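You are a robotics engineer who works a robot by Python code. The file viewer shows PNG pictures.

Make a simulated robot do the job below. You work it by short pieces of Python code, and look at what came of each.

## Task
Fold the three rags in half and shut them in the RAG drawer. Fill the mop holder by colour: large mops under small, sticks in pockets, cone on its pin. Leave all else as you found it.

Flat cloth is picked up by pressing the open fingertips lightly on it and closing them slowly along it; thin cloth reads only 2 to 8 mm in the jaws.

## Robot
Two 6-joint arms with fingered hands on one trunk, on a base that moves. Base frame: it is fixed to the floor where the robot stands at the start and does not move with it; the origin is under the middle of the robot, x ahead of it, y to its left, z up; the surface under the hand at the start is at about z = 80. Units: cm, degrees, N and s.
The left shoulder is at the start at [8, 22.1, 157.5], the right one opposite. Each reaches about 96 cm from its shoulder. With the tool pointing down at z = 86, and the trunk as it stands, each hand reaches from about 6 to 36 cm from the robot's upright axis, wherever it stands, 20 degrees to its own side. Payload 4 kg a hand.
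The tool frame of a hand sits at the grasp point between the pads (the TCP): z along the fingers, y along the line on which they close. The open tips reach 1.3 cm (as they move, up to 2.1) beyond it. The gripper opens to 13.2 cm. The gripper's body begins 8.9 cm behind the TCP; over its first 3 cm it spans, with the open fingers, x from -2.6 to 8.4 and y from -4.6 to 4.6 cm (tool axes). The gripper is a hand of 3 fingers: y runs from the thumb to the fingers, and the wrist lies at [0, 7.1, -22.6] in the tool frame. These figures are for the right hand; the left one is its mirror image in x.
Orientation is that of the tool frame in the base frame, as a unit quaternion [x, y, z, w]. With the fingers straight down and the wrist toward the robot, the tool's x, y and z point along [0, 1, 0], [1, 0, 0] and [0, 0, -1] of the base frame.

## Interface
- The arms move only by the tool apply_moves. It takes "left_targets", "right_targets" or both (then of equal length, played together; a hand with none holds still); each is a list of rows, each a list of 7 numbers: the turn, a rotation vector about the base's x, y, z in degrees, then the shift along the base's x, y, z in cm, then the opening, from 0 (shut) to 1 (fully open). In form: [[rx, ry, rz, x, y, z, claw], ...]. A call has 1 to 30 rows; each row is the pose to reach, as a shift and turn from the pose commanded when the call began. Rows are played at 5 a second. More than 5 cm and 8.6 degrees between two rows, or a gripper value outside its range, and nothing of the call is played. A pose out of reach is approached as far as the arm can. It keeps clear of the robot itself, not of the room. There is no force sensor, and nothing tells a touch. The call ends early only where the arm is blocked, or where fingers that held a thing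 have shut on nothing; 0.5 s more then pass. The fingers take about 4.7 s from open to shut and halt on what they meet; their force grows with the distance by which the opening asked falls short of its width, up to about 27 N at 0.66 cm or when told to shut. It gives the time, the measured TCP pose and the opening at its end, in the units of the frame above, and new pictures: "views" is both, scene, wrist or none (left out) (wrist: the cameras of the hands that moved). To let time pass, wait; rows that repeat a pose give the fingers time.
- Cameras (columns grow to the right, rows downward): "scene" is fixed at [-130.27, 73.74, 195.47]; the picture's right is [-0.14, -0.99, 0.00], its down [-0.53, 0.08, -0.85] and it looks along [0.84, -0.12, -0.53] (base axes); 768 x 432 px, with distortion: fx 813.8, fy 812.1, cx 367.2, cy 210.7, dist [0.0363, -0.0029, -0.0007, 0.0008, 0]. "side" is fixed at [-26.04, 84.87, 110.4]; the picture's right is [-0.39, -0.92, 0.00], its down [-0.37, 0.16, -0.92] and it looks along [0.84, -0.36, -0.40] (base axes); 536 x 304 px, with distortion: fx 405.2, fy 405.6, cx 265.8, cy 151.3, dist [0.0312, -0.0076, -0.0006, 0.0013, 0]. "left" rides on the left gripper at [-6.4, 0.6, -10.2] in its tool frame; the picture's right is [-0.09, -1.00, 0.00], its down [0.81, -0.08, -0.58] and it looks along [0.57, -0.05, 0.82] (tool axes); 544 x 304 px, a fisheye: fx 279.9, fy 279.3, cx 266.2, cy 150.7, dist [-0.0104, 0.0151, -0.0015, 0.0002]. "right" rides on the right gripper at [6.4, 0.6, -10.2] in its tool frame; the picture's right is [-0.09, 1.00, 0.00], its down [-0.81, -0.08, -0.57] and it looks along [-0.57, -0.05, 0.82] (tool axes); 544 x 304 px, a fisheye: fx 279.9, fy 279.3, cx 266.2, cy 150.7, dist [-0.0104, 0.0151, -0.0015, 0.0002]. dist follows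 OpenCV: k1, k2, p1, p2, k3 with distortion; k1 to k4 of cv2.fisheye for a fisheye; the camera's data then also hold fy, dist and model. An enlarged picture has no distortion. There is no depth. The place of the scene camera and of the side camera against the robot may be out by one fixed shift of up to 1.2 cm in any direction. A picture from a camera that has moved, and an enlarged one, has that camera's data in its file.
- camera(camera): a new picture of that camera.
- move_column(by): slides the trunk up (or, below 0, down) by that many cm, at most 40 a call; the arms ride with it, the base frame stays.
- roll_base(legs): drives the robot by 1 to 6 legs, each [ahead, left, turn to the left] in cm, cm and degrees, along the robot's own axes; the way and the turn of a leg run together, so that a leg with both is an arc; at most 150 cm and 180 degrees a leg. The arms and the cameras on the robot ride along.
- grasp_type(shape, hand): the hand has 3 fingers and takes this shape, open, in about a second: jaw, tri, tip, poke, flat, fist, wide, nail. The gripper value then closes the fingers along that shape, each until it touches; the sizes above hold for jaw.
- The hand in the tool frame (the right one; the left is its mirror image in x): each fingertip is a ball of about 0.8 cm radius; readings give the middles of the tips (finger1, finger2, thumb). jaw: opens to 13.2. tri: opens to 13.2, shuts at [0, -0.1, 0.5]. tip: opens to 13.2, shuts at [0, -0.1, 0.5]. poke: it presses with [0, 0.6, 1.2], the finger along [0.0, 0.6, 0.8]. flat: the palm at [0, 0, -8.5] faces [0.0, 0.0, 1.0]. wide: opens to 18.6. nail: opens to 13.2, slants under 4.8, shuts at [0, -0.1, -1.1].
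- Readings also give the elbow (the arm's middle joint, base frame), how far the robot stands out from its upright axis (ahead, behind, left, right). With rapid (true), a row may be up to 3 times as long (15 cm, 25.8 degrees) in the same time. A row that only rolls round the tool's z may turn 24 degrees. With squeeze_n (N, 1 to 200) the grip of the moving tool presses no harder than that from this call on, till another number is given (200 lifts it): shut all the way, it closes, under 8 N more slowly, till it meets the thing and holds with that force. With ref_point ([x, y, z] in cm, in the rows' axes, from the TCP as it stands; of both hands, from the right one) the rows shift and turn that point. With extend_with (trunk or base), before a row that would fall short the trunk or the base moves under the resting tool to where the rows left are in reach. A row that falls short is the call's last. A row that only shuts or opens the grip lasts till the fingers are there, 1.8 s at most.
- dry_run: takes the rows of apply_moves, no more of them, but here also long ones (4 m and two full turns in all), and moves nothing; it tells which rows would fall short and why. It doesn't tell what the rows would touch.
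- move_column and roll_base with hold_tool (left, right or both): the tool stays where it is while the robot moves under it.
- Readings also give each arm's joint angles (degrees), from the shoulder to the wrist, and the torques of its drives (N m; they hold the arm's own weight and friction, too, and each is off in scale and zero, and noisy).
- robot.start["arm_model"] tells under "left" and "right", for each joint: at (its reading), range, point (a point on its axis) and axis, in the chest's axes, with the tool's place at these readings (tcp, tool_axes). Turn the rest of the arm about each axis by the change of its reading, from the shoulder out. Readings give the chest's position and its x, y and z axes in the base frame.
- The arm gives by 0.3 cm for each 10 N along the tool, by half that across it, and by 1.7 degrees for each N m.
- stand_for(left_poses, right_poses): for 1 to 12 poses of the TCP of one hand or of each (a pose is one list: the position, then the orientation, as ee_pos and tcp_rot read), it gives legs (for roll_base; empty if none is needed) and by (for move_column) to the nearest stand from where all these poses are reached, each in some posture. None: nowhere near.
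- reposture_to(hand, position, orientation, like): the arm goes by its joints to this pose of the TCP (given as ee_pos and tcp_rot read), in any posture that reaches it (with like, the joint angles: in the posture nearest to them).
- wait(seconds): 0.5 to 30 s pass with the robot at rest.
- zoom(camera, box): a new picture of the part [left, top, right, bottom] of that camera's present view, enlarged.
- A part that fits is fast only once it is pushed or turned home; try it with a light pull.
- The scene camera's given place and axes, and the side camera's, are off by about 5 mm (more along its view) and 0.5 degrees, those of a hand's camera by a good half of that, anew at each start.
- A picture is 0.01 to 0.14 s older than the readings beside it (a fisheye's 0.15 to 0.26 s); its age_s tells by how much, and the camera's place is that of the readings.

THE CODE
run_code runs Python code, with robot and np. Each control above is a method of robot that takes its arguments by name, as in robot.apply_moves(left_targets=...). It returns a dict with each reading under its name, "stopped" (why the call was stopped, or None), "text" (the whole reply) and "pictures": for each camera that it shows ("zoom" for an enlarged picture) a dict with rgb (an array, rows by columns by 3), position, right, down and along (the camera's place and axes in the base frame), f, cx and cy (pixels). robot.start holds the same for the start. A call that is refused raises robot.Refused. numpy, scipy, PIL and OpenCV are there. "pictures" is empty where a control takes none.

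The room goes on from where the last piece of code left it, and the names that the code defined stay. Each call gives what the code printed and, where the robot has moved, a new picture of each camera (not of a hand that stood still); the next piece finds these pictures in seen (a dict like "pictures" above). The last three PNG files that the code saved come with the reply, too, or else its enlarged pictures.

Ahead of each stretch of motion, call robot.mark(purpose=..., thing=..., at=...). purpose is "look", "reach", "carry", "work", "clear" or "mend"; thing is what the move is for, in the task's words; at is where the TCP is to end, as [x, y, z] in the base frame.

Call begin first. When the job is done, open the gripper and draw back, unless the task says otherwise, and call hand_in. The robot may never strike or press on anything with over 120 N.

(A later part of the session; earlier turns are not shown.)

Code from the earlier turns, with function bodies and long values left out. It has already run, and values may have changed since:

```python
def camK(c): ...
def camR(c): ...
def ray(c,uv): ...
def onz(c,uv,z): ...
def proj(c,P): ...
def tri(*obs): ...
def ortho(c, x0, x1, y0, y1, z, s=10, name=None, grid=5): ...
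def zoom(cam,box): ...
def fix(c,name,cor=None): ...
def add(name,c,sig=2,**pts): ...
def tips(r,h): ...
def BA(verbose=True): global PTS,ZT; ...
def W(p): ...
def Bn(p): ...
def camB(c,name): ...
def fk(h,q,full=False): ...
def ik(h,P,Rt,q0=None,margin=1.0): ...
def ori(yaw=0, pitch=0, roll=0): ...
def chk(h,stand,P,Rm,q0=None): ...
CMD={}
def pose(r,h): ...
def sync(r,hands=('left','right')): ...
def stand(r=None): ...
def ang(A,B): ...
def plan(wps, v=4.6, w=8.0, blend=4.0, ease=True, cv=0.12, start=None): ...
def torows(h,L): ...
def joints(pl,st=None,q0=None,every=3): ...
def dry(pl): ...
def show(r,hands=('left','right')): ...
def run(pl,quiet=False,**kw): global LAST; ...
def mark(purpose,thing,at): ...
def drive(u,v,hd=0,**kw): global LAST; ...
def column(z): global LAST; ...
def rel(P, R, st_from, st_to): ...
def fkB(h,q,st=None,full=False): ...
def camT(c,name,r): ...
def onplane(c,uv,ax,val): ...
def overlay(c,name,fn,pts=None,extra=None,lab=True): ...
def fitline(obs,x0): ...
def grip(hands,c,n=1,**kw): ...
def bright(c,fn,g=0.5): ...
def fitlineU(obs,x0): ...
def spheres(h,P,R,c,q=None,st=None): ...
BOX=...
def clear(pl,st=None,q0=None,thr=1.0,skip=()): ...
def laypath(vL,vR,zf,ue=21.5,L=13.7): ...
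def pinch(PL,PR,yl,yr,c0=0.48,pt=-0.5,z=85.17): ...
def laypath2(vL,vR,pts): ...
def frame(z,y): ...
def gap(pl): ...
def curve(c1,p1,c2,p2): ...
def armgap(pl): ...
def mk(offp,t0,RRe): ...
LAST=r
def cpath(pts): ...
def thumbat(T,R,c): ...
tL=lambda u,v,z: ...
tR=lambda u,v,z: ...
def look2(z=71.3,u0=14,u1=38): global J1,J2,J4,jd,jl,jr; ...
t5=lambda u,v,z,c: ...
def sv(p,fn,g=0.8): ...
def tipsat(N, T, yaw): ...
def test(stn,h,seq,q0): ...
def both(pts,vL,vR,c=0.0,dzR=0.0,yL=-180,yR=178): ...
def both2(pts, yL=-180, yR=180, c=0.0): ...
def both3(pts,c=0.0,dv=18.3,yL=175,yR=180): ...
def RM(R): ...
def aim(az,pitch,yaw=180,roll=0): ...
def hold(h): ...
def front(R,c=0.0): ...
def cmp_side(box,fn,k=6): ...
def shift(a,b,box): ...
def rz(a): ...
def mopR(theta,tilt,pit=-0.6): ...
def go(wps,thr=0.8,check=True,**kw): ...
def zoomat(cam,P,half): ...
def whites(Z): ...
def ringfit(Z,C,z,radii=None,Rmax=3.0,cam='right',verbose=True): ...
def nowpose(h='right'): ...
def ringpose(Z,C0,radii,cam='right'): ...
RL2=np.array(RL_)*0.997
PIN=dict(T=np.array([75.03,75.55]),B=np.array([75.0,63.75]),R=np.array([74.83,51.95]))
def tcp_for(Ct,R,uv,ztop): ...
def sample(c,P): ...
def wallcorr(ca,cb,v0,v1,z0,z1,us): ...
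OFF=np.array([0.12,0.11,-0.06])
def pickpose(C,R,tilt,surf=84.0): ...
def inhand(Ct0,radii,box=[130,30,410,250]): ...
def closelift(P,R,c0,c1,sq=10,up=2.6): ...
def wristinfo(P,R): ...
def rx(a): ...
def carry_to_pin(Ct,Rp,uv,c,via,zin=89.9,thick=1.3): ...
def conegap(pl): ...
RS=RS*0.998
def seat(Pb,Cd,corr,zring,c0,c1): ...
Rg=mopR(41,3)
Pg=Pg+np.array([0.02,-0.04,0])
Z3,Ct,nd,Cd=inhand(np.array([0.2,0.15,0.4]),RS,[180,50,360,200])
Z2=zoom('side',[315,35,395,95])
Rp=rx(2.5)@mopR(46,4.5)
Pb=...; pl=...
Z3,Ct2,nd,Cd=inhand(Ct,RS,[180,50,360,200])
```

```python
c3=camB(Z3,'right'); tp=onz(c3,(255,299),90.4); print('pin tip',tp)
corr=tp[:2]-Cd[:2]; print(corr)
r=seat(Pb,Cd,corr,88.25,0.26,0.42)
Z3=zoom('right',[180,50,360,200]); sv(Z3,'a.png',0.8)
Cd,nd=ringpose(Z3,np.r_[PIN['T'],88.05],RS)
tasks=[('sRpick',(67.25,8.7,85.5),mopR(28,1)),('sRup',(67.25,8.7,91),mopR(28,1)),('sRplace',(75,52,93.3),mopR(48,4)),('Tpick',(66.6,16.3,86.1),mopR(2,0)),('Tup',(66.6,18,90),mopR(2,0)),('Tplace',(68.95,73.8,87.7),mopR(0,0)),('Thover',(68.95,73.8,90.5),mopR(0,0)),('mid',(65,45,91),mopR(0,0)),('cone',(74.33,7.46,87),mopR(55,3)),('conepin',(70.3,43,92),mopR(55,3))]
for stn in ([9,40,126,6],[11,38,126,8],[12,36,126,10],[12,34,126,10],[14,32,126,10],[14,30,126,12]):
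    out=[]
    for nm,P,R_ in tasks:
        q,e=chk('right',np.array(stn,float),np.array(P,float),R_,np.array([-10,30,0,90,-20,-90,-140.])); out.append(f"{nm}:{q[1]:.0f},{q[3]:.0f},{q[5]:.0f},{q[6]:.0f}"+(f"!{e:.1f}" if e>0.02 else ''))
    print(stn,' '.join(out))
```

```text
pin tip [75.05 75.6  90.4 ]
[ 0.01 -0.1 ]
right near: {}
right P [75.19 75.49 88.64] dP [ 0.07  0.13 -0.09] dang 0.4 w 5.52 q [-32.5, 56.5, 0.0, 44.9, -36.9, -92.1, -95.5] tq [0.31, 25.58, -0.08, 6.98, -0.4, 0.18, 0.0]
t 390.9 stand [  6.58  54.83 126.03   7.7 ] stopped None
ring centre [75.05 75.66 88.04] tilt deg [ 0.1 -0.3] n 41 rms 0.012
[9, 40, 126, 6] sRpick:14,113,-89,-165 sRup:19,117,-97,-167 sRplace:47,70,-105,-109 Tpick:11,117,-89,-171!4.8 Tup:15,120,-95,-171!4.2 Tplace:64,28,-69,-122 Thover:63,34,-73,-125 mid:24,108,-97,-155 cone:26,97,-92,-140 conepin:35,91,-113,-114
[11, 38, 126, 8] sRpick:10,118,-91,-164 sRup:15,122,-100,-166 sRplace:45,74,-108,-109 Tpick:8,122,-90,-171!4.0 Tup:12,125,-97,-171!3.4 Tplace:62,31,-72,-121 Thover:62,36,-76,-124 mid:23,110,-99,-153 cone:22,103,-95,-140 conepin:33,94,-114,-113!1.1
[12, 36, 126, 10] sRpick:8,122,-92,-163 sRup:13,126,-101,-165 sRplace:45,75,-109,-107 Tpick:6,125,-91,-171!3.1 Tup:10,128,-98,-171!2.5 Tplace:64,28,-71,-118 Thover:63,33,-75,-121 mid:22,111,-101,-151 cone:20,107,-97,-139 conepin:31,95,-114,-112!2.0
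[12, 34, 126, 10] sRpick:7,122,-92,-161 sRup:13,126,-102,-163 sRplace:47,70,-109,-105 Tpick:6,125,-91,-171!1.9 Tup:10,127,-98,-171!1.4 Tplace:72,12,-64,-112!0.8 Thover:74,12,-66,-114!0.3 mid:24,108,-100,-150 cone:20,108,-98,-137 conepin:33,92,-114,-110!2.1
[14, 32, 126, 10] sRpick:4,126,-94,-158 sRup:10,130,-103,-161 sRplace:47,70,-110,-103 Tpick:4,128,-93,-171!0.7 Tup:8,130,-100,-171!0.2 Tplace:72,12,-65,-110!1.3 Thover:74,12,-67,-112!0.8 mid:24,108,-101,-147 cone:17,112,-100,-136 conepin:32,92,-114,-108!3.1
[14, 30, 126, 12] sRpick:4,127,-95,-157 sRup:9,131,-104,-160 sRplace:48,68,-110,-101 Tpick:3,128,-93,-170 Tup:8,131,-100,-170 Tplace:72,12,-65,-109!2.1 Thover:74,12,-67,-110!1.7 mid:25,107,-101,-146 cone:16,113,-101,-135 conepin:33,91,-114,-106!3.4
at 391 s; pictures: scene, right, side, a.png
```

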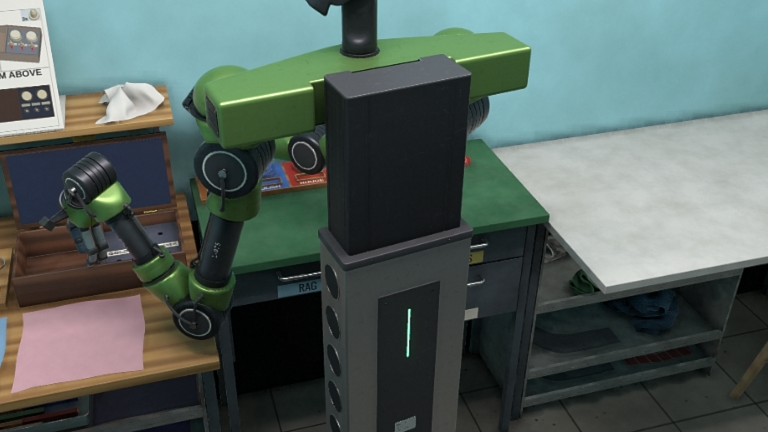

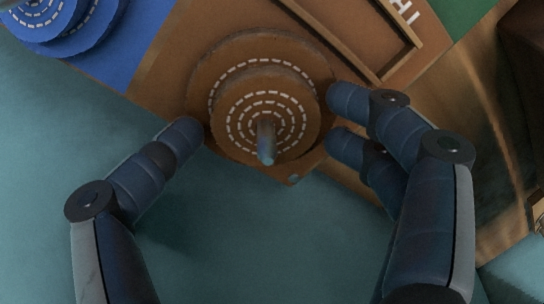

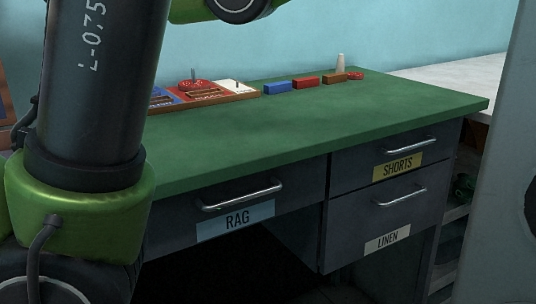

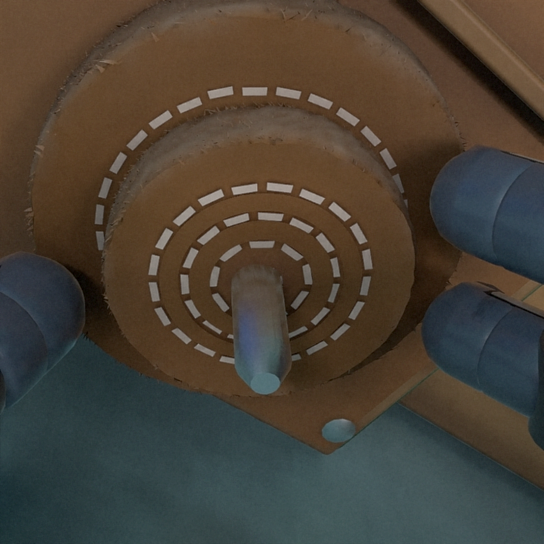

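```python
P=CMD['right'][0].copy()
mark('reach','small red mop',[67.25,8.7,85.5])
pl=plan({'right':[(np.array([P[0]-0.2,P[1],93.4]),Rp,0.42,2.2),(np.array([68.0,55.0,93.3]),mopR(36,6),0.42,4.6),(np.array([61.5,26.0,91.0]),mopR(29,2),0.43,4.6)]},blend=2.5)
clear(pl,thr=1.0); joints(pl); dry(pl)
r=run(pl)
r=drive(11.5,37.5,8.5)
print(stand(),np.round(CMD['right'][0],2))
```

```text
right near: {('k2', 'wall'): (0.4, 0), ('box', 'wall'): (0.8, 0)}
right 15 rows maxerr 0.00 maxstep 14 min [ -33.   14.   45.  -38. -106. -165.] max [ 16.  57. 125. -12. -93. -96.] end [  16.   14.  125.  -12. -100. -165.]
every row is in reach
right fingertips at the last pose, as now bent (base frame): [[52.9, 35.6, 90.4], [53.8, 37.9, 90.5], [60.1, 34.3, 90.6]]
right P [61.59 26.08 90.92] dP [ 0.09  0.08 -0.08] dang 0.3 w 5.63 q [16.1, 13.6, 0.0, 125.0, -11.9, -100.5, -164.3] tq [-0.7, 12.71, -0.08, 6.03, -0.13, 0.53, 0.03]
t 395.1 stand [  6.58  54.83 126.03   7.7 ] stopped None
left P [37.88 90.79 96.08] dP [0. 0. 0.] dang 0.0 w 3.13 q [53.7, 9.8, 0.0, 142.1, 24.6, -111.2, 163.5] tq [1.01, 10.65, 0.66, 2.79, 0.18, 0.55, -0.03]
right P [67.    9.28 90.89] dP [0. 0. 0.] dang 0.0 w 5.63 q [16.0, 13.7, 0.0, 124.9, -11.9, -100.5, -164.3] tq [-0.07, 13.26, -0.02, 6.32, 0.03, 0.38, 0.0]
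t 397.1 stand [ 11.64  37.58 126.03   8.3 ] stopped None
[ 11.64  37.58 126.03   8.3 ] [67.    9.28 90.89]
at 397 s; pictures: scene, right, left, side
```

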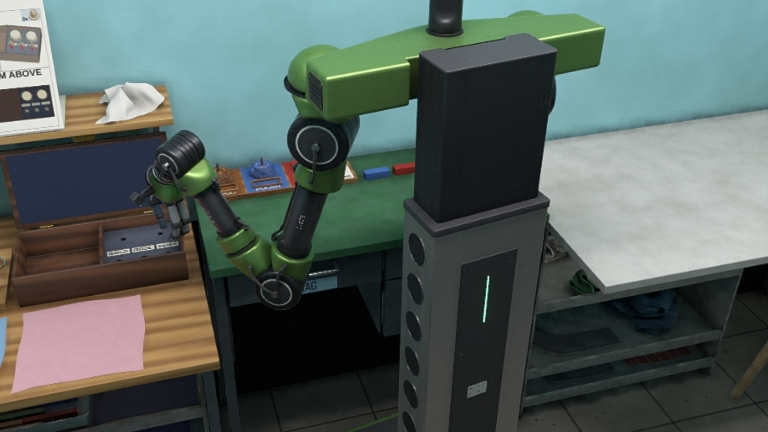

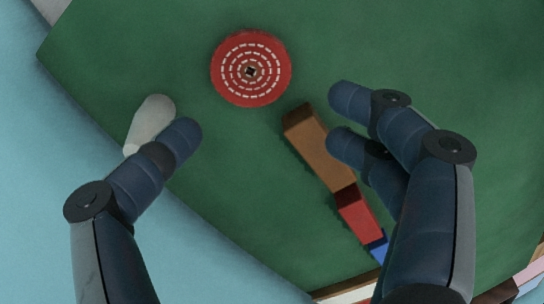

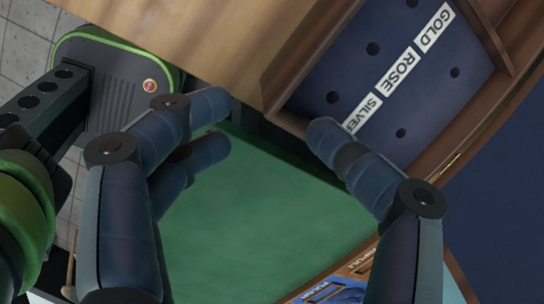

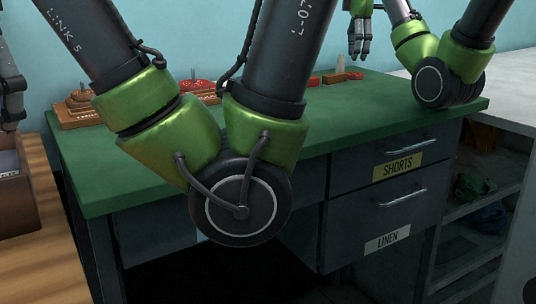

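```python
print(CMD['right'][0],CMD['right'][2], nowpose() if False else '')
r=robot.camera(camera='right'); sv(r['pictures']['right'],'a.png',1.0)
r=robot.camera(camera='scene'); sv(r['pictures']['scene'],'b.png',1.0)
r=robot.camera(camera='side'); sv(r['pictures']['side'],'c.png',1.0)
```

```text
[67.    9.28 90.89] 0.43
at 397 s; pictures: a.png, b.png, c.png
```

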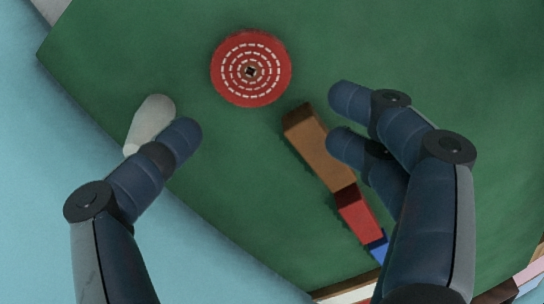

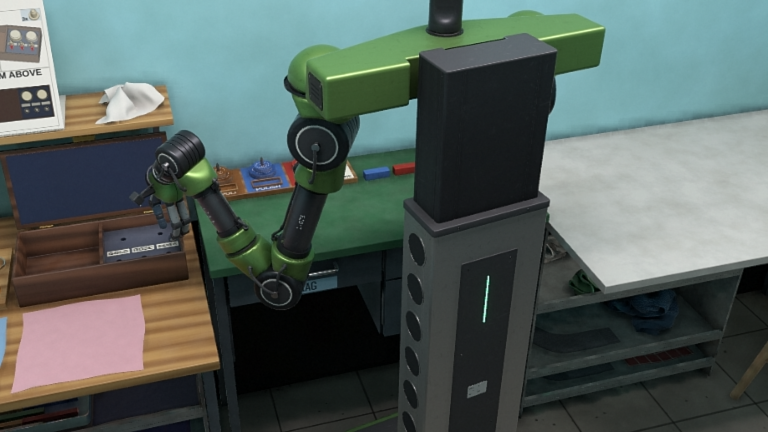

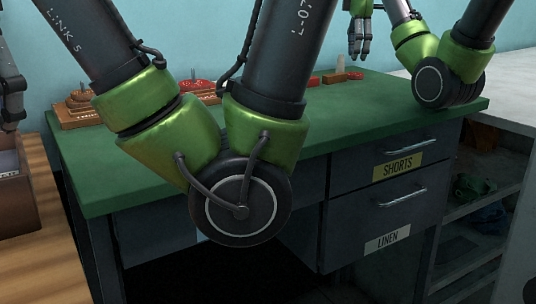

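```python
print(BOX); print(OFF)
Pn,Rn=nowpose(); print('now',Pn,'cmd',CMD['right'][0],Pn-CMD['right'][0], 'elbow',Bn(np.array(LAST['right_elbow'])), LAST['right_joint angles'])
Z=zoom('right',[190,20,320,120]); sv(Z,'a.png',1.0)
Cd,nd=ringpose(Z,np.array([67.23,8.71,85.08]),RS)
C,s=ringfit(Z,[67.23,8.71],85.08,RS)
```

```text
{'top': ([36.1, -2.6, 81.6], [80, 83.4, 84.0]), 'cab': ([39.8, -1, 50], [80, 82, 81.6]), 'wall': ([80.4, -200, 0], [200, 200, 300]), 'white': ([9, -120, 76], [80, -3.6, 80]), 'wood': ([9, 85, 76], [80, 200, 80]), 'jbox': ([38, 86.5, 80], [66, 130, 90]), 'lid': ([58, 87.5, 80], [80, 130, 109]), 'holder': ([66, 40, 84], [79, 82.5, 85.55]), 'pT': ([74.72, 75.22, 85.5], [75.38, 75.88, 90.4]), 'pB': ([74.67, 63.42, 85.5], [75.33, 64.08, 90.4]), 'pR': ([74.52, 51.620000000000005, 85.5], [75.17999999999999, 52.28, 90.4]), 'pC': ([70.0, 42.8, 85.5], [70.5, 43.3, 87.15]), 'kT': ([67.35000000000001, 71.6, 85.5], [70.55, 79.6, 86.3]), 'kB': ([67.25, 59.8, 85.5], [70.44999999999999, 67.8, 86.3]), 'kR': ([67.15, 48.05, 85.5], [70.35, 56.05, 86.3]), 'shelf': ([60, 85.7, 108.5], [80, 130, 112.5]), 'sT': ([65.4, 12.85, 84], [67.8, 19.8, 86.1]), 'sR': ([65.9, 21.8, 84], [68.1, 28.85, 86.1]), 'sB': ([65.6, 30.35, 84], [67.8, 37.3, 86.1])}
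[ 0.12  0.11 -0.06]
now [67.    9.28 90.89] cmd [67.    9.28 90.89] [0. 0. 0.] elbow [35.25 15.22 90.5 ] [16.0, 13.7, 0.0, 124.9, -11.9, -100.5, -164.3]
ring centre [67.26  8.46 84.94] tilt deg [-1.1 -0.8] n 45 rms 0.01
centre [67.23  8.42] scale 0.9952 n 45 rms 0.011
at 397 s; pictures: a.png
```

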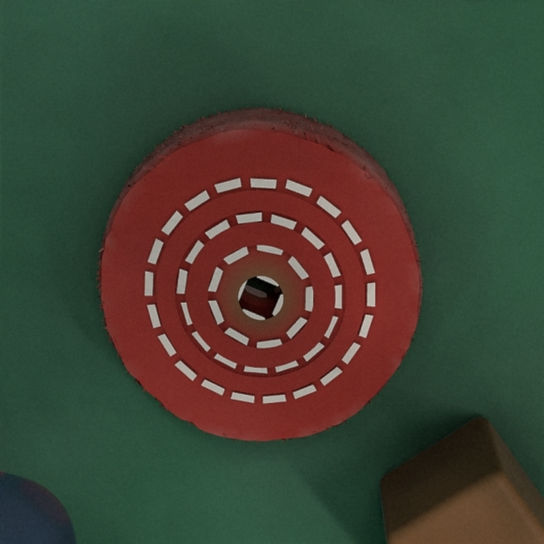

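```python
Z=zoom('side',[380,10,520,130]); sv(Z,'a.png',0.7)
c=camB(Z,'side'); 
El=Bn(np.array(LAST['right_elbow'])); print(El, proj(c,El) if True else '', np.linalg.norm(El-np.array(c['position'])), c['f'])
C=np.array([67.23,8.42]); Rg=mopR(28,2); Pg=pickpose(C,Rg,2)+OFF+[0,0,-0.06]
print(Pg)
pl=plan({'right':[(Pg,Rg,0.42,1.5)]}); clear(pl,thr=1.5); joints(pl); conegap(pl)
st=stand(); q=np.array(LAST['right_joint angles'])
for p,R,cl in pl['right']:
    q,e=chk('right',st,p,R,q); _,_,pts=fkB('right',q,st,True); print(np.round(p,2),np.round(pts[3],1),np.round(pts[4],1),np.round(pts[5],1),np.round(q))
print(dry(pl))
```

```text
[35.25 15.22 90.5 ] [308.46 180.63] 88.55853109368533 1041.3
[67.42  8.46 85.37]
right near: {('elbow', 'top'): (-0.6, 1), ('tip', 'sT'): (0.8, 3), ('tip', 'top'): (0.1, 5), ('k1', 'sT'): (1.3, 5)}
right 6 rows maxerr 0.00 maxstep 2 min [  16.    9.  120.  -12.  -99. -164.] max [  17.   13.  124.  -11.  -90. -164.] end [  17.    9.  120.  -11.  -90. -164.]
cone gap (np.float64(0.7), 'k2', 5)
[67.05  9.18 90.22] [34.9 15.3 90.4] [45.  13.9 95.8] [ 60.7  11.7 112.9] [  16.   13.    0.  124.  -12.  -99. -164.]
[67.14  9.   89.  ] [34.2 15.3 90.2] [44.5 13.9 95.2] [ 60.8  11.5 111.6] [  16.   12.    0.  123.  -11.  -97. -164.]
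[67.24  8.82 87.78] [33.5 15.4 89.9] [44.  13.8 94.6] [ 60.9  11.3 110.4] [  17.   11.    0.  122.  -11.  -95. -164.]
[67.33  8.63 86.56] [32.9 15.4 89.8] [43.5 13.8 94. ] [ 60.9  11.1 109.2] [  17.   10.    0.  121.  -11.  -93. -164.]
[67.39  8.51 85.73] [32.5 15.5 89.6] [43.2 13.8 93.6] [ 61.   11.  108.4] [  17.    9.    0.  120.  -11.  -91. -164.]
[67.42  8.46 85.37] [32.3 15.5 89.6] [43.1 13.8 93.5] [ 61.  11. 108.] [  17.    9.    0.  120.  -11.  -90. -164.]
every row is in reach
right fingertips at the last pose, as now bent (base frame): [[61.4, 19.1, 84.9], [62.2, 21.4, 85.0], [68.7, 17.9, 85.1]]
None
at 397 s; pictures: scene, side, a.png
```

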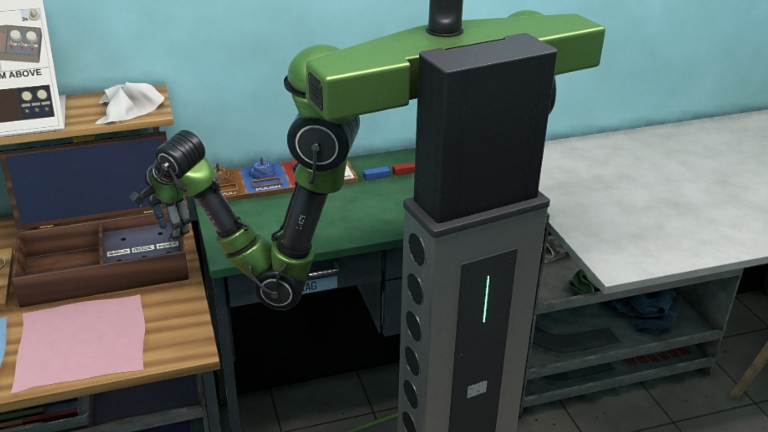

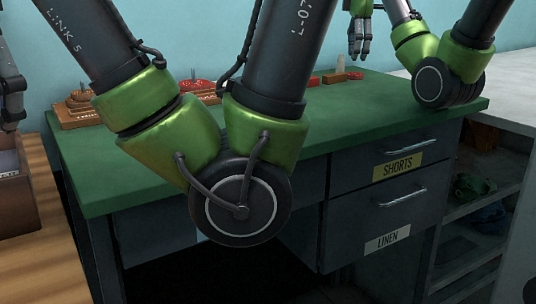

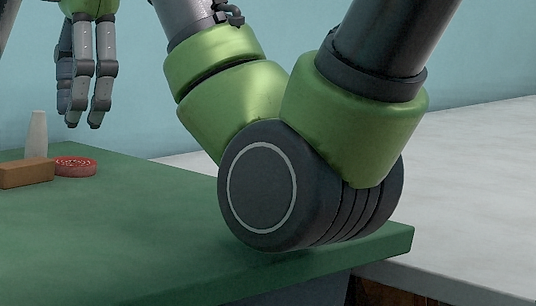

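```python
Pg=np.array([67.36,8.42,85.43])
mark('reach','small red mop',Pg)
pl=plan({'right':[(Pg+[0,0,2.0],Rg,0.42,1.6),(Pg,Rg,0.42,1.0)]},blend=1.5); clear(pl,thr=1.0,skip=('top',)); conegap(pl)
r=run(pl)
Pn,Rn=nowpose(); print('dP',Pn-CMD['right'][0], [np.round(Bn(t),2) for t in tips(LAST,'right')], Bn(np.array(LAST['right_elbow'])))
Z=zoom('right',[150,30,400,220]); sv(Z,'a.png',0.9)
```

```text
right near: {('tip', 'sT'): (1.0, 5)}
cone gap (np.float64(0.79), 'k2', 5)
right P [67.31  8.49 85.52] dP [-0.05  0.07  0.09] dang 0.2 w 5.63 q [17.3, 8.9, 0.0, 120.3, -10.6, -91.0, -163.7] tq [-0.16, 11.75, -0.18, 6.41, -0.07, 0.52, 0.05]
t 398.6 stand [ 11.63  37.59 126.03   8.3 ] stopped None
dP [-0.05  0.07  0.09] [array([63.6 ,  9.14, 84.97]), array([64.69, 11.25, 85.12]), array([70.55,  6.77, 85.15])] [32.24 15.39 89.6 ]
at 399 s; pictures: scene, right, side, a.png
```

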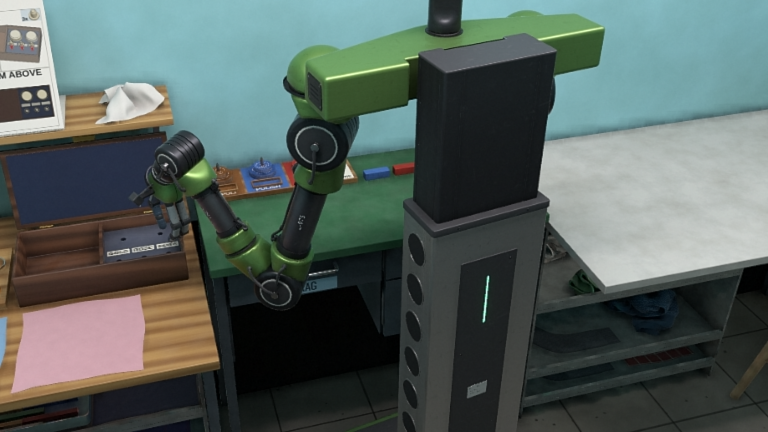

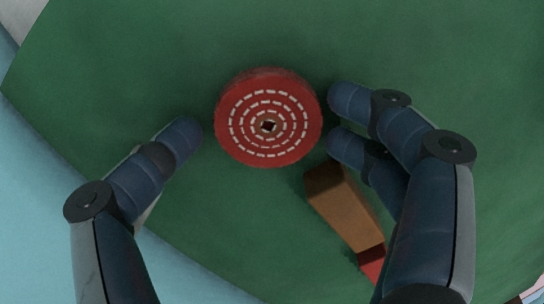

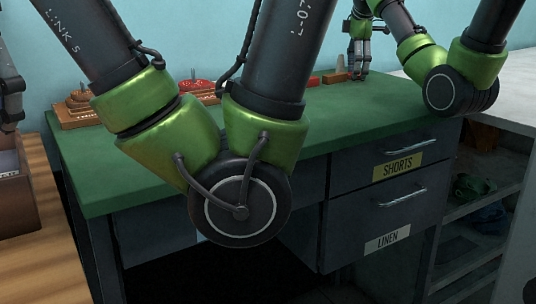

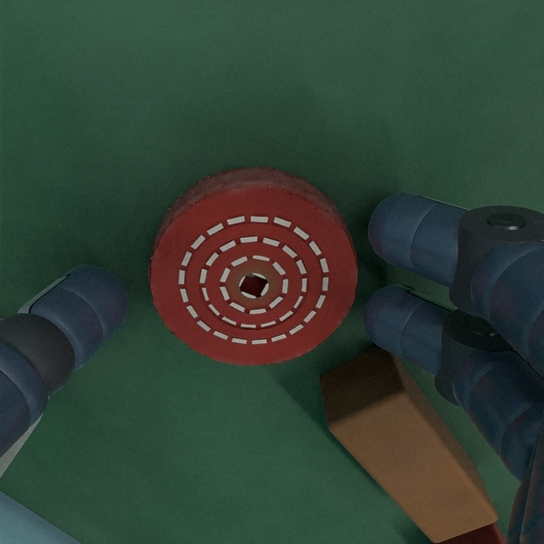

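```python
mark('carry','small red mop',[74.78,52.0,88.5])
Pg2=Pg+[0,0,-0.04]
closelift(Pg2,Rg,0.42,0.26)
Z3,Ct,nd,Cd=inhand(np.array([0.2,0.15,0.4]),RS,[180,50,360,200]); sv(Z3,'a.png',0.9)
Pn,Rn=nowpose(); print('dP',Pn-CMD['right'][0])
```

```text
right P [67.19  8.55 88.02] dP [-0.02  0.13  0.03] dang 0.2 w 4.39 q [17.3, 11.0, 0.0, 122.5, -10.7, -95.2, -164.5] tq [-0.62, 12.04, -0.08, 6.68, -0.13, 0.38, 0.0]
t 401.3 stand [ 11.63  37.59 126.03   8.3 ] stopped None
ring centre [67.01  8.67 87.52] tilt deg [-0.9  0.4] n 45 rms 0.01
in hand [-0.    0.21  0.5 ] [[1.17, 2.95, 0.49], [-1.23, 2.91, 0.47], [-0.02, -2.93, 0.25]] 4.39
dP [-0.02  0.13  0.03]
at 401 s; pictures: scene, right, side, a.png
```

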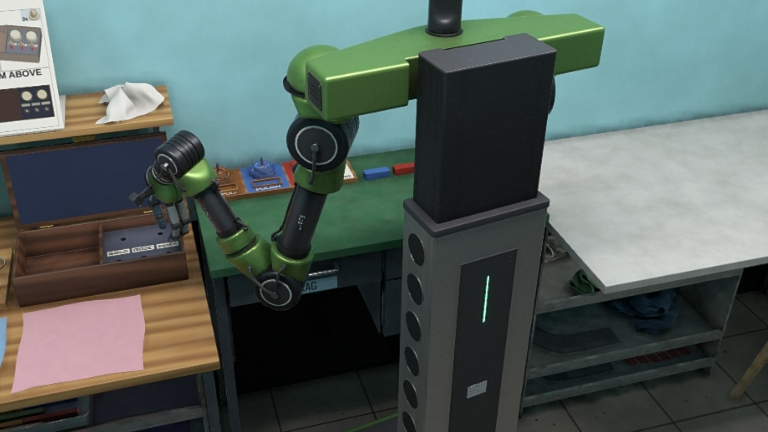

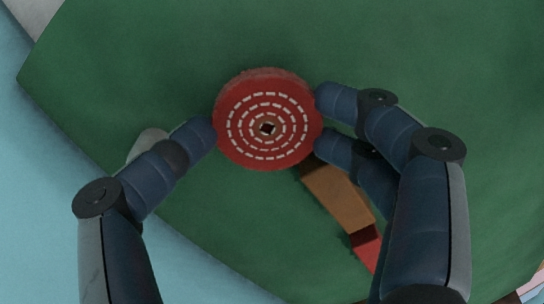

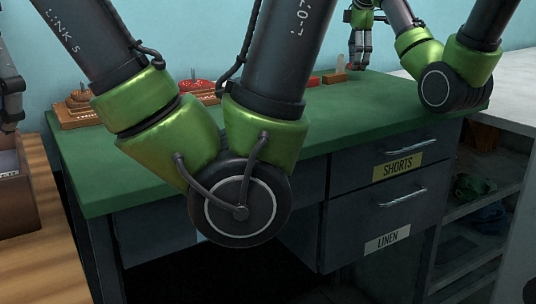

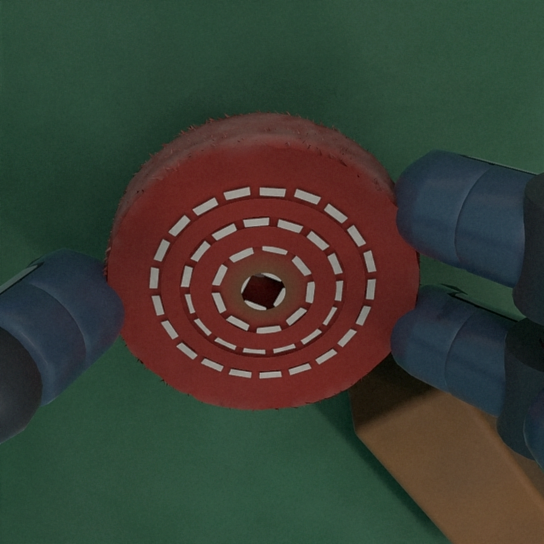

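```python
OFF=np.array([0.0,0.1,0.0])
def elbowgap(pl,st=None):
    st=stand() if st is None else st; q=np.array(LAST['right_joint angles']); m=(99,)
    lo,hi=map(np.array,BOX['top'])
    for i,(p,R,c) in enumerate(pl['right']):
        q,e=chk('right',st,p,R,q); _,_,pts=fkB('right',q,st,True)
        for f in np.linspace(0,0.5,8):
            x=pts[3]+(pts[5]-pts[3])*f
            d=np.linalg.norm(np.maximum(0,np.maximum(lo-x,x-hi)))-5.35
            m=min(m,(round(float(d),2),i,tuple(np.round(pts[3],1))))
    print('elbow gap',m)
Pn,Rn=nowpose(); nt=Rn.T@nd; print('normal in tool',nt)
for th in (44,48,52):
    Rp=mopR(th,2); print(th, np.degrees(Rp@nt)[:2].round(1))
Rp=mopR(48,2.0)
Pv=np.array([73.3,46.0,93.3])
pl=plan({'right':[([67.9,12.5,90.6],mopR(29,2),0.26,3.0),([70.5,28,92.6],mopR(38,2),0.26,4.6),(Pv,Rp,0.26,4.6)]},blend=5)
clear(pl,thr=1.5); joints(pl); conegap(pl); elbowgap(pl)
print([np.round(p[0],1) for p in pl['right']])
```

```text
normal in tool [-0.03  0.03 -1.  ]
44 [-0.8  0.7]
48 [-0.7  0.8]
52 [-0.7  0.8]
right near: {('elbow', 'top'): (-0.6, 0)}
right 11 rows maxerr 0.00 maxstep 7 min [ -28.   12.   87.  -43. -112. -163.] max [  15.   39.  123.  -12.  -97. -116.] end [ -28.   39.   87.  -43. -112. -116.]
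cone gap (np.float64(2.42), 'k1', 0)
elbow gap (1.09, 0, (np.float64(34.2), np.float64(15.6), np.float64(90.2)))
[array([67.4,  9.7, 88.8]), array([67.9, 12.4, 90.2]), array([68.5, 16.1, 91. ]), array([69.2, 20.3, 91.6]), array([69.9, 24.6, 92.1]), array([70.6, 28.9, 92.6]), array([71.3, 33.2, 92.8]), array([72. , 37.5, 93. ]), array([72.6, 41.8, 93.1]), array([73.1, 44.7, 93.2]), array([73.3, 46. , 93.3])]
at 401 s; pictures: none, as the robot has not moved
```

```python
pl['right'].append(pl['right'][-1])
r=run(pl)
Pn,Rn=nowpose(); print('dP',Pn-CMD['right'][0])
Z=zoomat('right',[74.78,52.0,88.5],5.0); sv(Z,'a.png',0.9)
c=camB(Z,'right'); print('tip proj',proj(c,[74.78,52.0,90.4]))
try:
    CL,nL=ringpose(Z,np.array([74.78,52.0,86.9]),RL2)
except Exception as e: print(e)
```

```text
right P [73.24 46.13 93.28] dP [-0.06  0.13 -0.02] dang 0.3 w 4.39 q [-28.2, 38.5, 0.0, 87.4, -42.8, -112.5, -116.6] tq [0.27, 20.48, -0.07, 6.77, -0.32, 0.22, -0.05]
t 404.4 stand [ 11.63  37.59 126.03   8.3 ] stopped None
dP [-0.06  0.13 -0.02]
tip proj [271.37 334.47]
ring centre [74.7  51.77 87.16] tilt deg [-0.  1.] n 15 rms 0.012
at 404 s; pictures: scene, right, side, a.png
```

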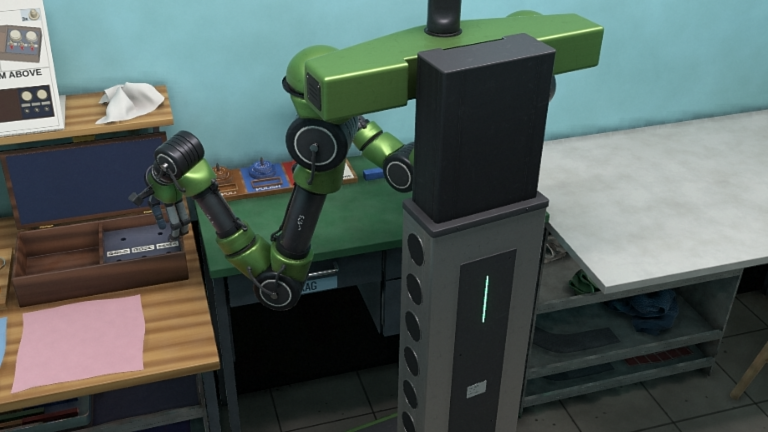

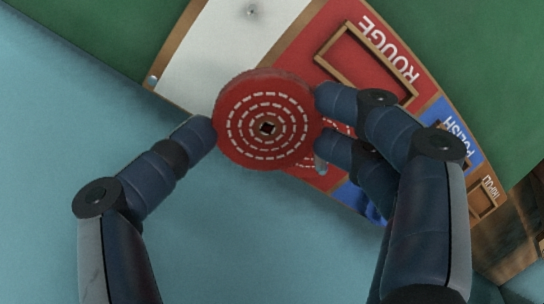

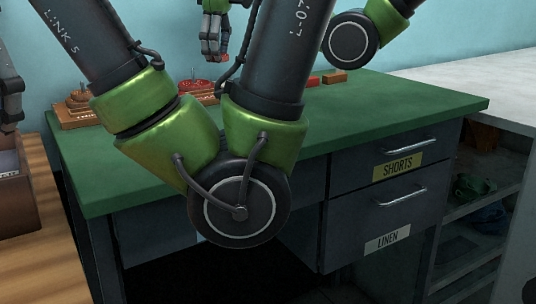

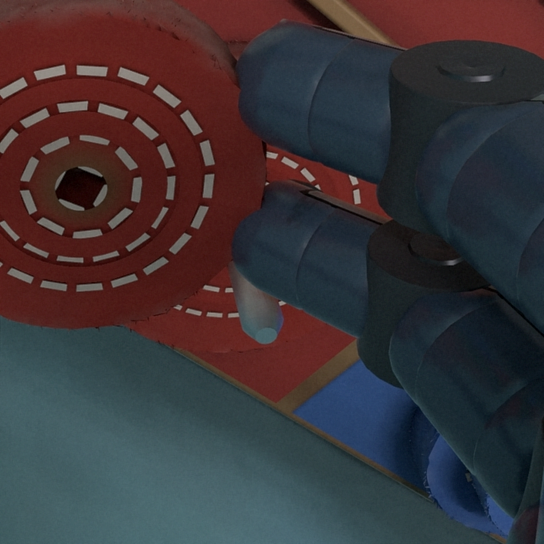

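```python
print('tip',onz(c,(266.3,335.5),90.4))
Zk=zoom('right',[305,10,425,130]); sv(Zk,'a.png',0.8); ck1=camB(Zk,'right')
Zc=zoom('right',[222,0,282,40]); sv(Zc,'b.png',1.0); cc1=camB(Zc,'right')
ortho(ck1,66,72,47,57,86.3,80,'c.png',1)
Z3,Ct,nd,Cd=inhand(Ct,RS,[180,50,360,200])
print(proj(cc1,[70.26,43.06,87.1]),proj(cc1,[70.26,43.06,85.6]))
```

```text
tip [74.85 51.94 90.4 ]
ring centre [73.12 46.31 92.79] tilt deg [-0.6  0.7] n 45 rms 0.011
in hand [-0.02  0.21  0.49] [[1.17, 2.95, 0.49], [-1.23, 2.91, 0.47], [-0.02, -2.93, 0.25]] 4.39
[257.79 192.49] [265.21 160.55]
at 404 s; pictures: a.png, b.png, c.png
```

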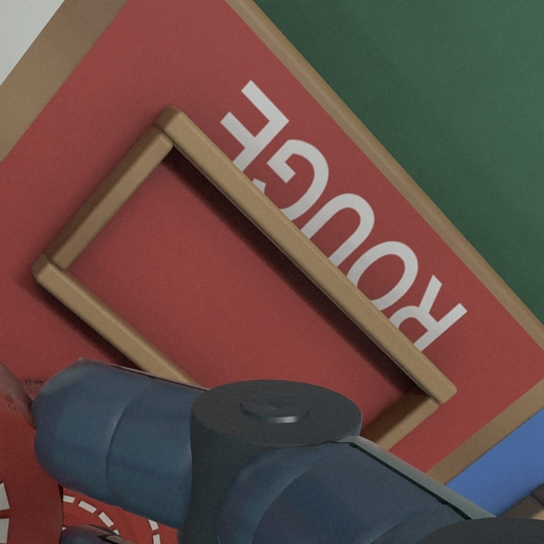

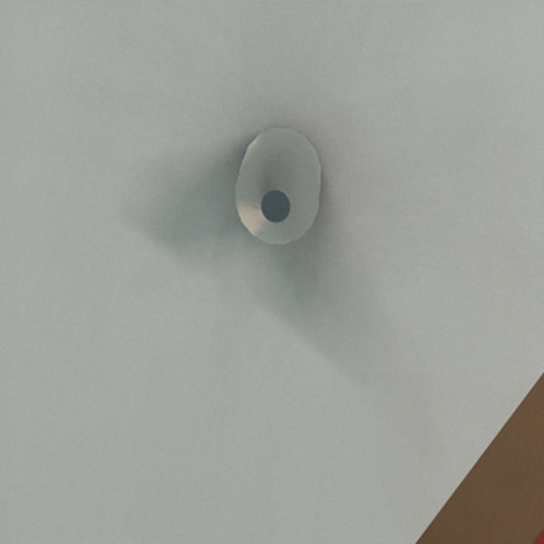

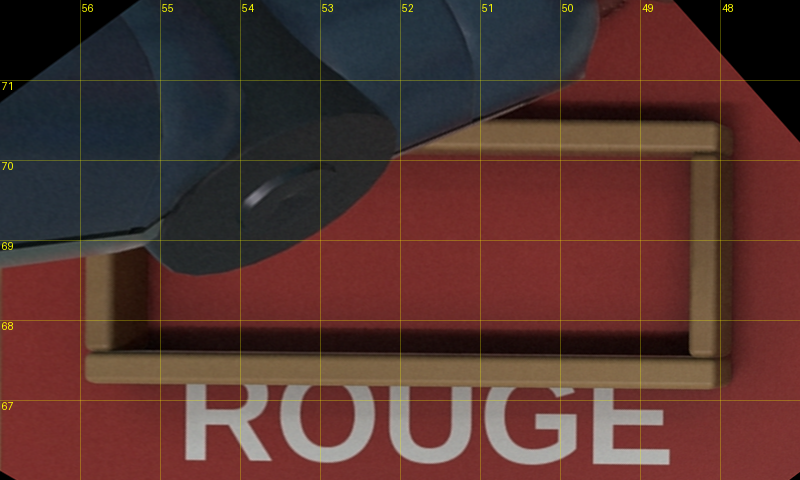

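```python
print('cone pin tip',onz(cc1,(275.7,206.3),87.1),'base',onz(cc1,(279,168),85.6))
OFF=np.array([-0.06,0.13,-0.02])
uvR=(74.82,51.97)
pl,Pb=carry_to_pin(Ct,Rp,uvR,0.26,[],thick=1.1)
clear(pl,thr=1.0); joints(pl); print([np.round(p[0],2) for p in pl['right']])
r=run(pl)
Pn,Rn=nowpose(); print('dP',Pn-CMD['right'][0])
Z4,Ct4,nd4,Cd4=inhand(Ct,RS,[180,50,360,200]); sv(Z4,'a.png',0.8)
```

```text
cone pin tip [70.25 43.21 87.1 ] base [70.24 43.17 85.6 ]
right near: {('box', 'wall'): (0.4, 12), ('k2', 'wall'): (0.9, 4)}
right 13 rows maxerr 0.00 maxstep 4 min [ -32.   40.   71.  -43. -112. -115.] max [ -29.   46.   85.  -41. -107. -107.] end [ -32.   44.   71.  -41. -107. -107.]
[array([73.56, 46.88, 93.3 ]), array([74.04, 48.48, 93.3 ]), array([74.52, 50.09, 93.3 ]), array([74.85, 51.18, 93.3 ]), array([74.99, 51.66, 93.31]), array([74.99, 51.66, 92.91]), array([74.99, 51.66, 92.51]), array([74.99, 51.66, 92.09]), array([74.99, 51.66, 91.67]), array([74.99, 51.66, 91.25]), array([74.99, 51.66, 90.83]), array([74.99, 51.66, 90.41]), array([74.99, 51.66, 90.41])]
right P [74.99 51.75 90.47] dP [-0.01  0.09  0.06] dang 0.4 w 4.37 q [-31.4, 43.8, 0.0, 72.3, -41.3, -107.0, -107.4] tq [1.01, 21.16, -0.11, 6.32, -0.55, 0.0, -0.09]
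t 407.2 stand [ 11.63  37.59 126.03   8.3 ] stopped None
dP [-0.01  0.09  0.06]
ring centre [74.88 51.96 89.98] tilt deg [-1.2  0.1] n 45 rms 0.011
in hand [-0.05  0.22  0.49] [[1.17, 2.95, 0.49], [-1.23, 2.91, 0.47], [-0.02, -2.93, 0.25]] 4.37
at 407 s; pictures: scene, right, side, a.png
```

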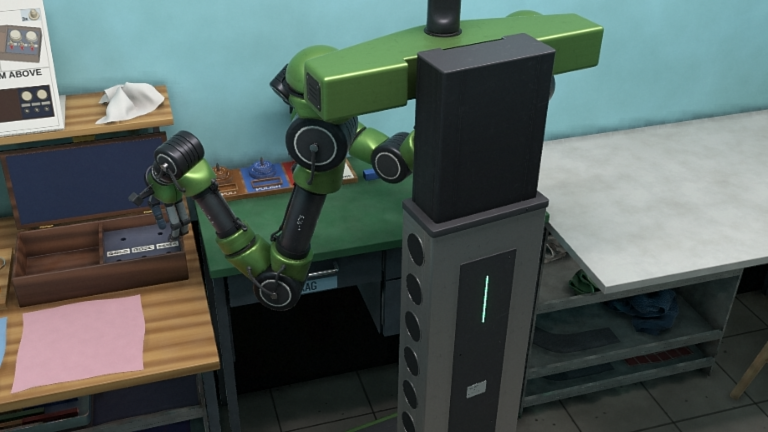

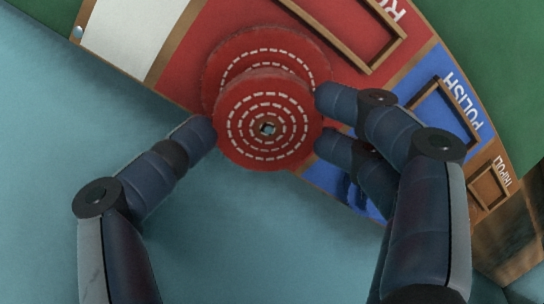

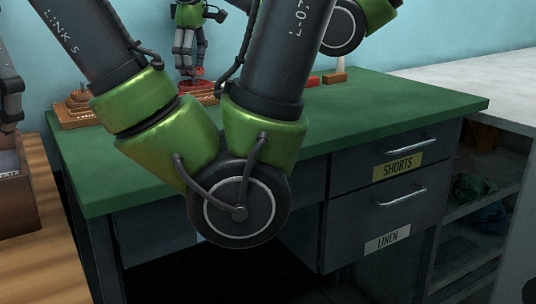

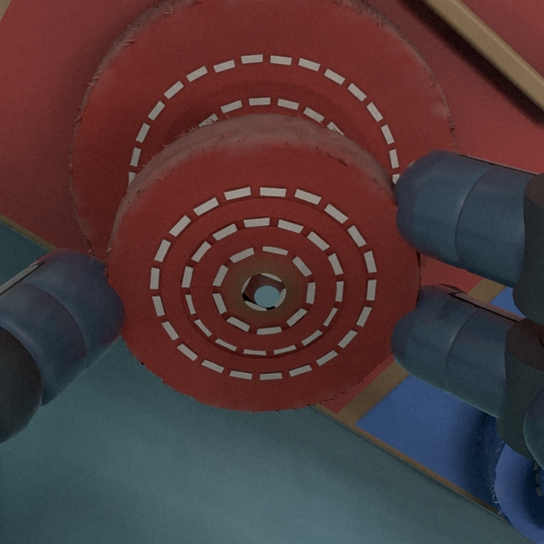

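```python
c=camB(Z4,'right'); tp=onz(c,(266.3,296.3),90.4); corr=tp[:2]-Cd4[:2]; print(tp,corr)
corr=np.clip(corr,-0.1,0.1)
r=seat(Pb,Cd4,corr,88.08,0.26,0.42)
Pn,Rn=nowpose(); print('dP',Pn-CMD['right'][0])
Z=zoom('right',[180,40,360,200]); sv(Z,'a.png',0.8)
Cs,ns=ringpose(Z,np.array([74.82,51.97,88.06]),RS)
```

```text
[74.73 51.89 90.4 ] [-0.16 -0.07]
right near: {('box', 'wall'): (0.4, 0)}
right P [74.9  51.68 88.53] dP [-0.03  0.08  0.03] dang 0.3 w 5.45 q [-31.4, 42.6, 0.0, 71.2, -40.9, -105.3, -105.8] tq [-0.21, 22.2, 0.0, 7.0, -0.39, 0.14, 0.0]
t 409.2 stand [ 11.63  37.59 126.03   8.3 ] stopped None
dP [-0.03  0.08  0.03]
ring centre [74.88 51.97 88.  ] tilt deg [-0.8 -0.2] n 41 rms 0.01
at 409 s; pictures: scene, right, side, a.png
```

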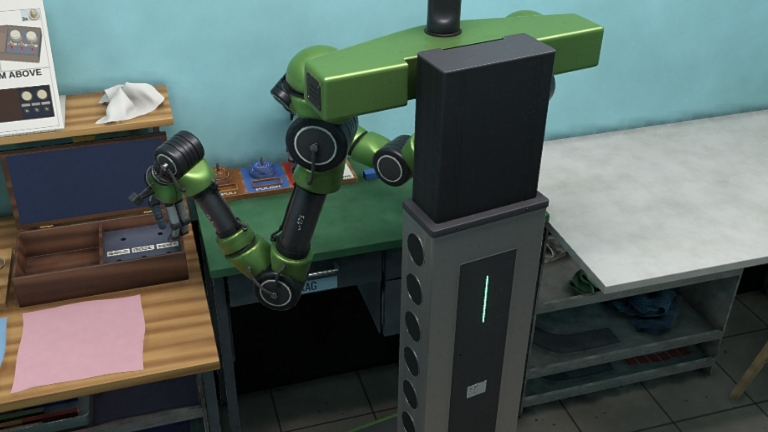

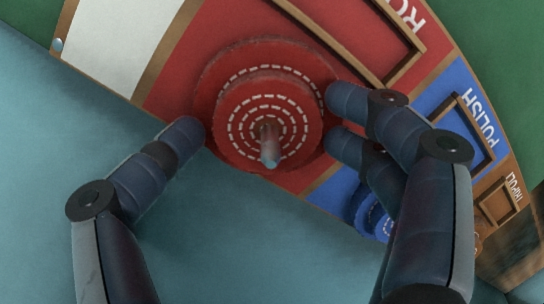

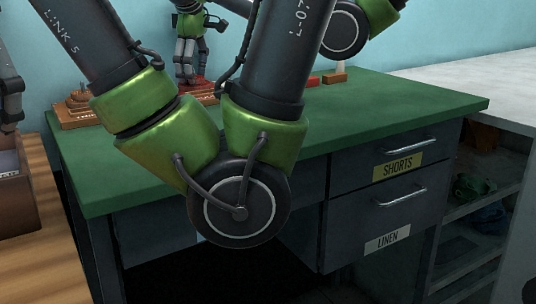

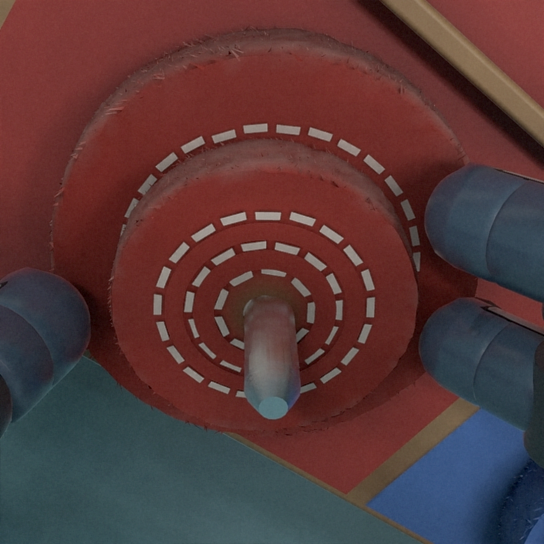

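```python
st=stand(); q0=np.array(LAST['right_joint angles'])
for nm,P,th in (('blue pick',(66.7,32.1,86.1),0),('blue hover',(66.7,32.1,90.5),0),('red pick',(67,23.6,86.1),0),('red pick',(67,23.6,86.1),5),('red hover',(67,23.6,90.5),5),('brown pick',(66.6,14.6,86.1),13),('brown hov',(66.6,14.6,90.5),13),
   ('red place',(68.85,50.3,88),0),('blue place',(68.93,62.2,88),0),('brown place',(69.02,73.95,88),0),('brown hover',(69.02,73.95,91),0)):
    q,e=chk('right',st,np.array(P),mopR(th,0),q0); _,_,pts=fkB('right',q,st,True); print(nm,th,np.round(q),round(e,2),np.round(pts[3],1))
P0=CMD['right'][0]
Rs=mopR(0.5,0)
Ph=np.array([66.7,32.0,90.3])
pl=plan({'right':[(P0+[-0.1,0,4.3],Rp,0.42,2.2),([70.5,43,92.6],mopR(28,1),0.40,4.6),(Ph,Rs,0.33,4.6)]},blend=2.0)
clear(pl,thr=1.2); joints(pl); elbowgap(pl); print([np.round(p[0],1) for p in pl['right']])
```

```text
blue pick 0 [ -14.   11.    0.  118.  -14.  -92. -163.] 0.0 [33.1 21.2 90.1]
blue hover 0 [ -14.   16.    0.  121.  -14.  -99. -165.] 0.0 [35.5 22.2 91. ]
red pick 0 [  -2.    9.    0.  121.   -7.  -91. -171.] 0.64 [32.  18.7 89.5]
red pick 5 [  -3.    9.    0.  121.  -10.  -92. -168.] 0.0 [32.1 18.8 89.6]
red hover 5 [  -3.   13.    0.  124.  -10.  -99. -169.] 0.0 [34.8 19.3 90.4]
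brown pick 13 [   9.    8.    0.  123.   -8.  -92. -171.] 0.07 [31.5 16.8 89.4]
brown hov 13 [   9.   12.    0.  126.   -8.  -99. -171.] 0.58 [34.3 16.8 90.1]
red place 0 [ -32.   28.    0.   96.  -24.  -92. -147.] 0.0 [38.8 30.5 94.8]
blue place 0 [ -41.   40.    0.   74.  -29.  -86. -136.] 0.0 [ 40.6  37.5 100. ]
brown place 0 [ -47.   62.    0.   32.  -33.  -72. -121.] 0.0 [ 42.6  45.7 112. ]
brown hover 0 [ -47.   62.    0.   37.  -32.  -76. -123.] 0.0 [ 42.6  45.7 112. ]
right near: {('k2', 'wall'): (0.5, 0), ('box', 'wall'): (0.5, 0), ('elbow', 'top'): (-0.1, 9)}
right 10 rows maxerr 0.00 maxstep 10 min [ -32.   15.   71.  -42. -109. -164.] max [ -14.   44.  121.  -14.  -99. -106.] end [ -14.   15.  121.  -14.  -99. -164.]
elbow gap (1.59, 9, (np.float64(35.4), np.float64(22.1), np.float64(90.9)))
[array([74.9, 51.6, 89.6]), array([74.8, 51.5, 91.6]), array([74.1, 50.2, 92.7]), array([72.5, 47. , 92.7]), array([70.9, 43.9, 92.6]), array([69.7, 40.8, 92.1]), array([68.7, 37.9, 91.5]), array([67.7, 34.9, 90.9]), array([67. , 32.9, 90.5]), array([66.7, 32. , 90.3])]
at 409 s; pictures: none, as the robot has not moved
```

```python
mark('clear','small red mop',P0+[-0.1,0,4.3])
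first={'right':pl['right'][:2]}
mark('reach','blue stick',[66.7,32.1,86.1])
pl['right'].append(pl['right'][-1])
r=run(pl)
Pn,Rn=nowpose(); print('dP',Pn-CMD['right'][0])
Z=zoomat('right',[66.7,33.8,85.5],4.6); sv(Z,'a.png',0.8); cb=camB(Z,'right')
ortho(cb,63.5,70,28.5,38.5,86.07,80,'b.png',1)
ortho(cb,63.5,70,28.5,38.5,84.0,80,'c.png',1)
```

```text
right P [66.65 32.04 90.32] dP [-0.05  0.04  0.02] dang 0.3 w 4.44 q [-14.0, 15.2, 0.0, 121.2, -14.8, -99.0, -164.3] tq [0.13, 14.29, -0.11, 5.85, -0.12, 0.36, 0.0]
t 411.9 stand [ 11.63  37.59 126.03   8.3 ] stopped None
dP [-0.05  0.04  0.02]
at 412 s; pictures: scene, right, side, a.png, b.png, c.png
```

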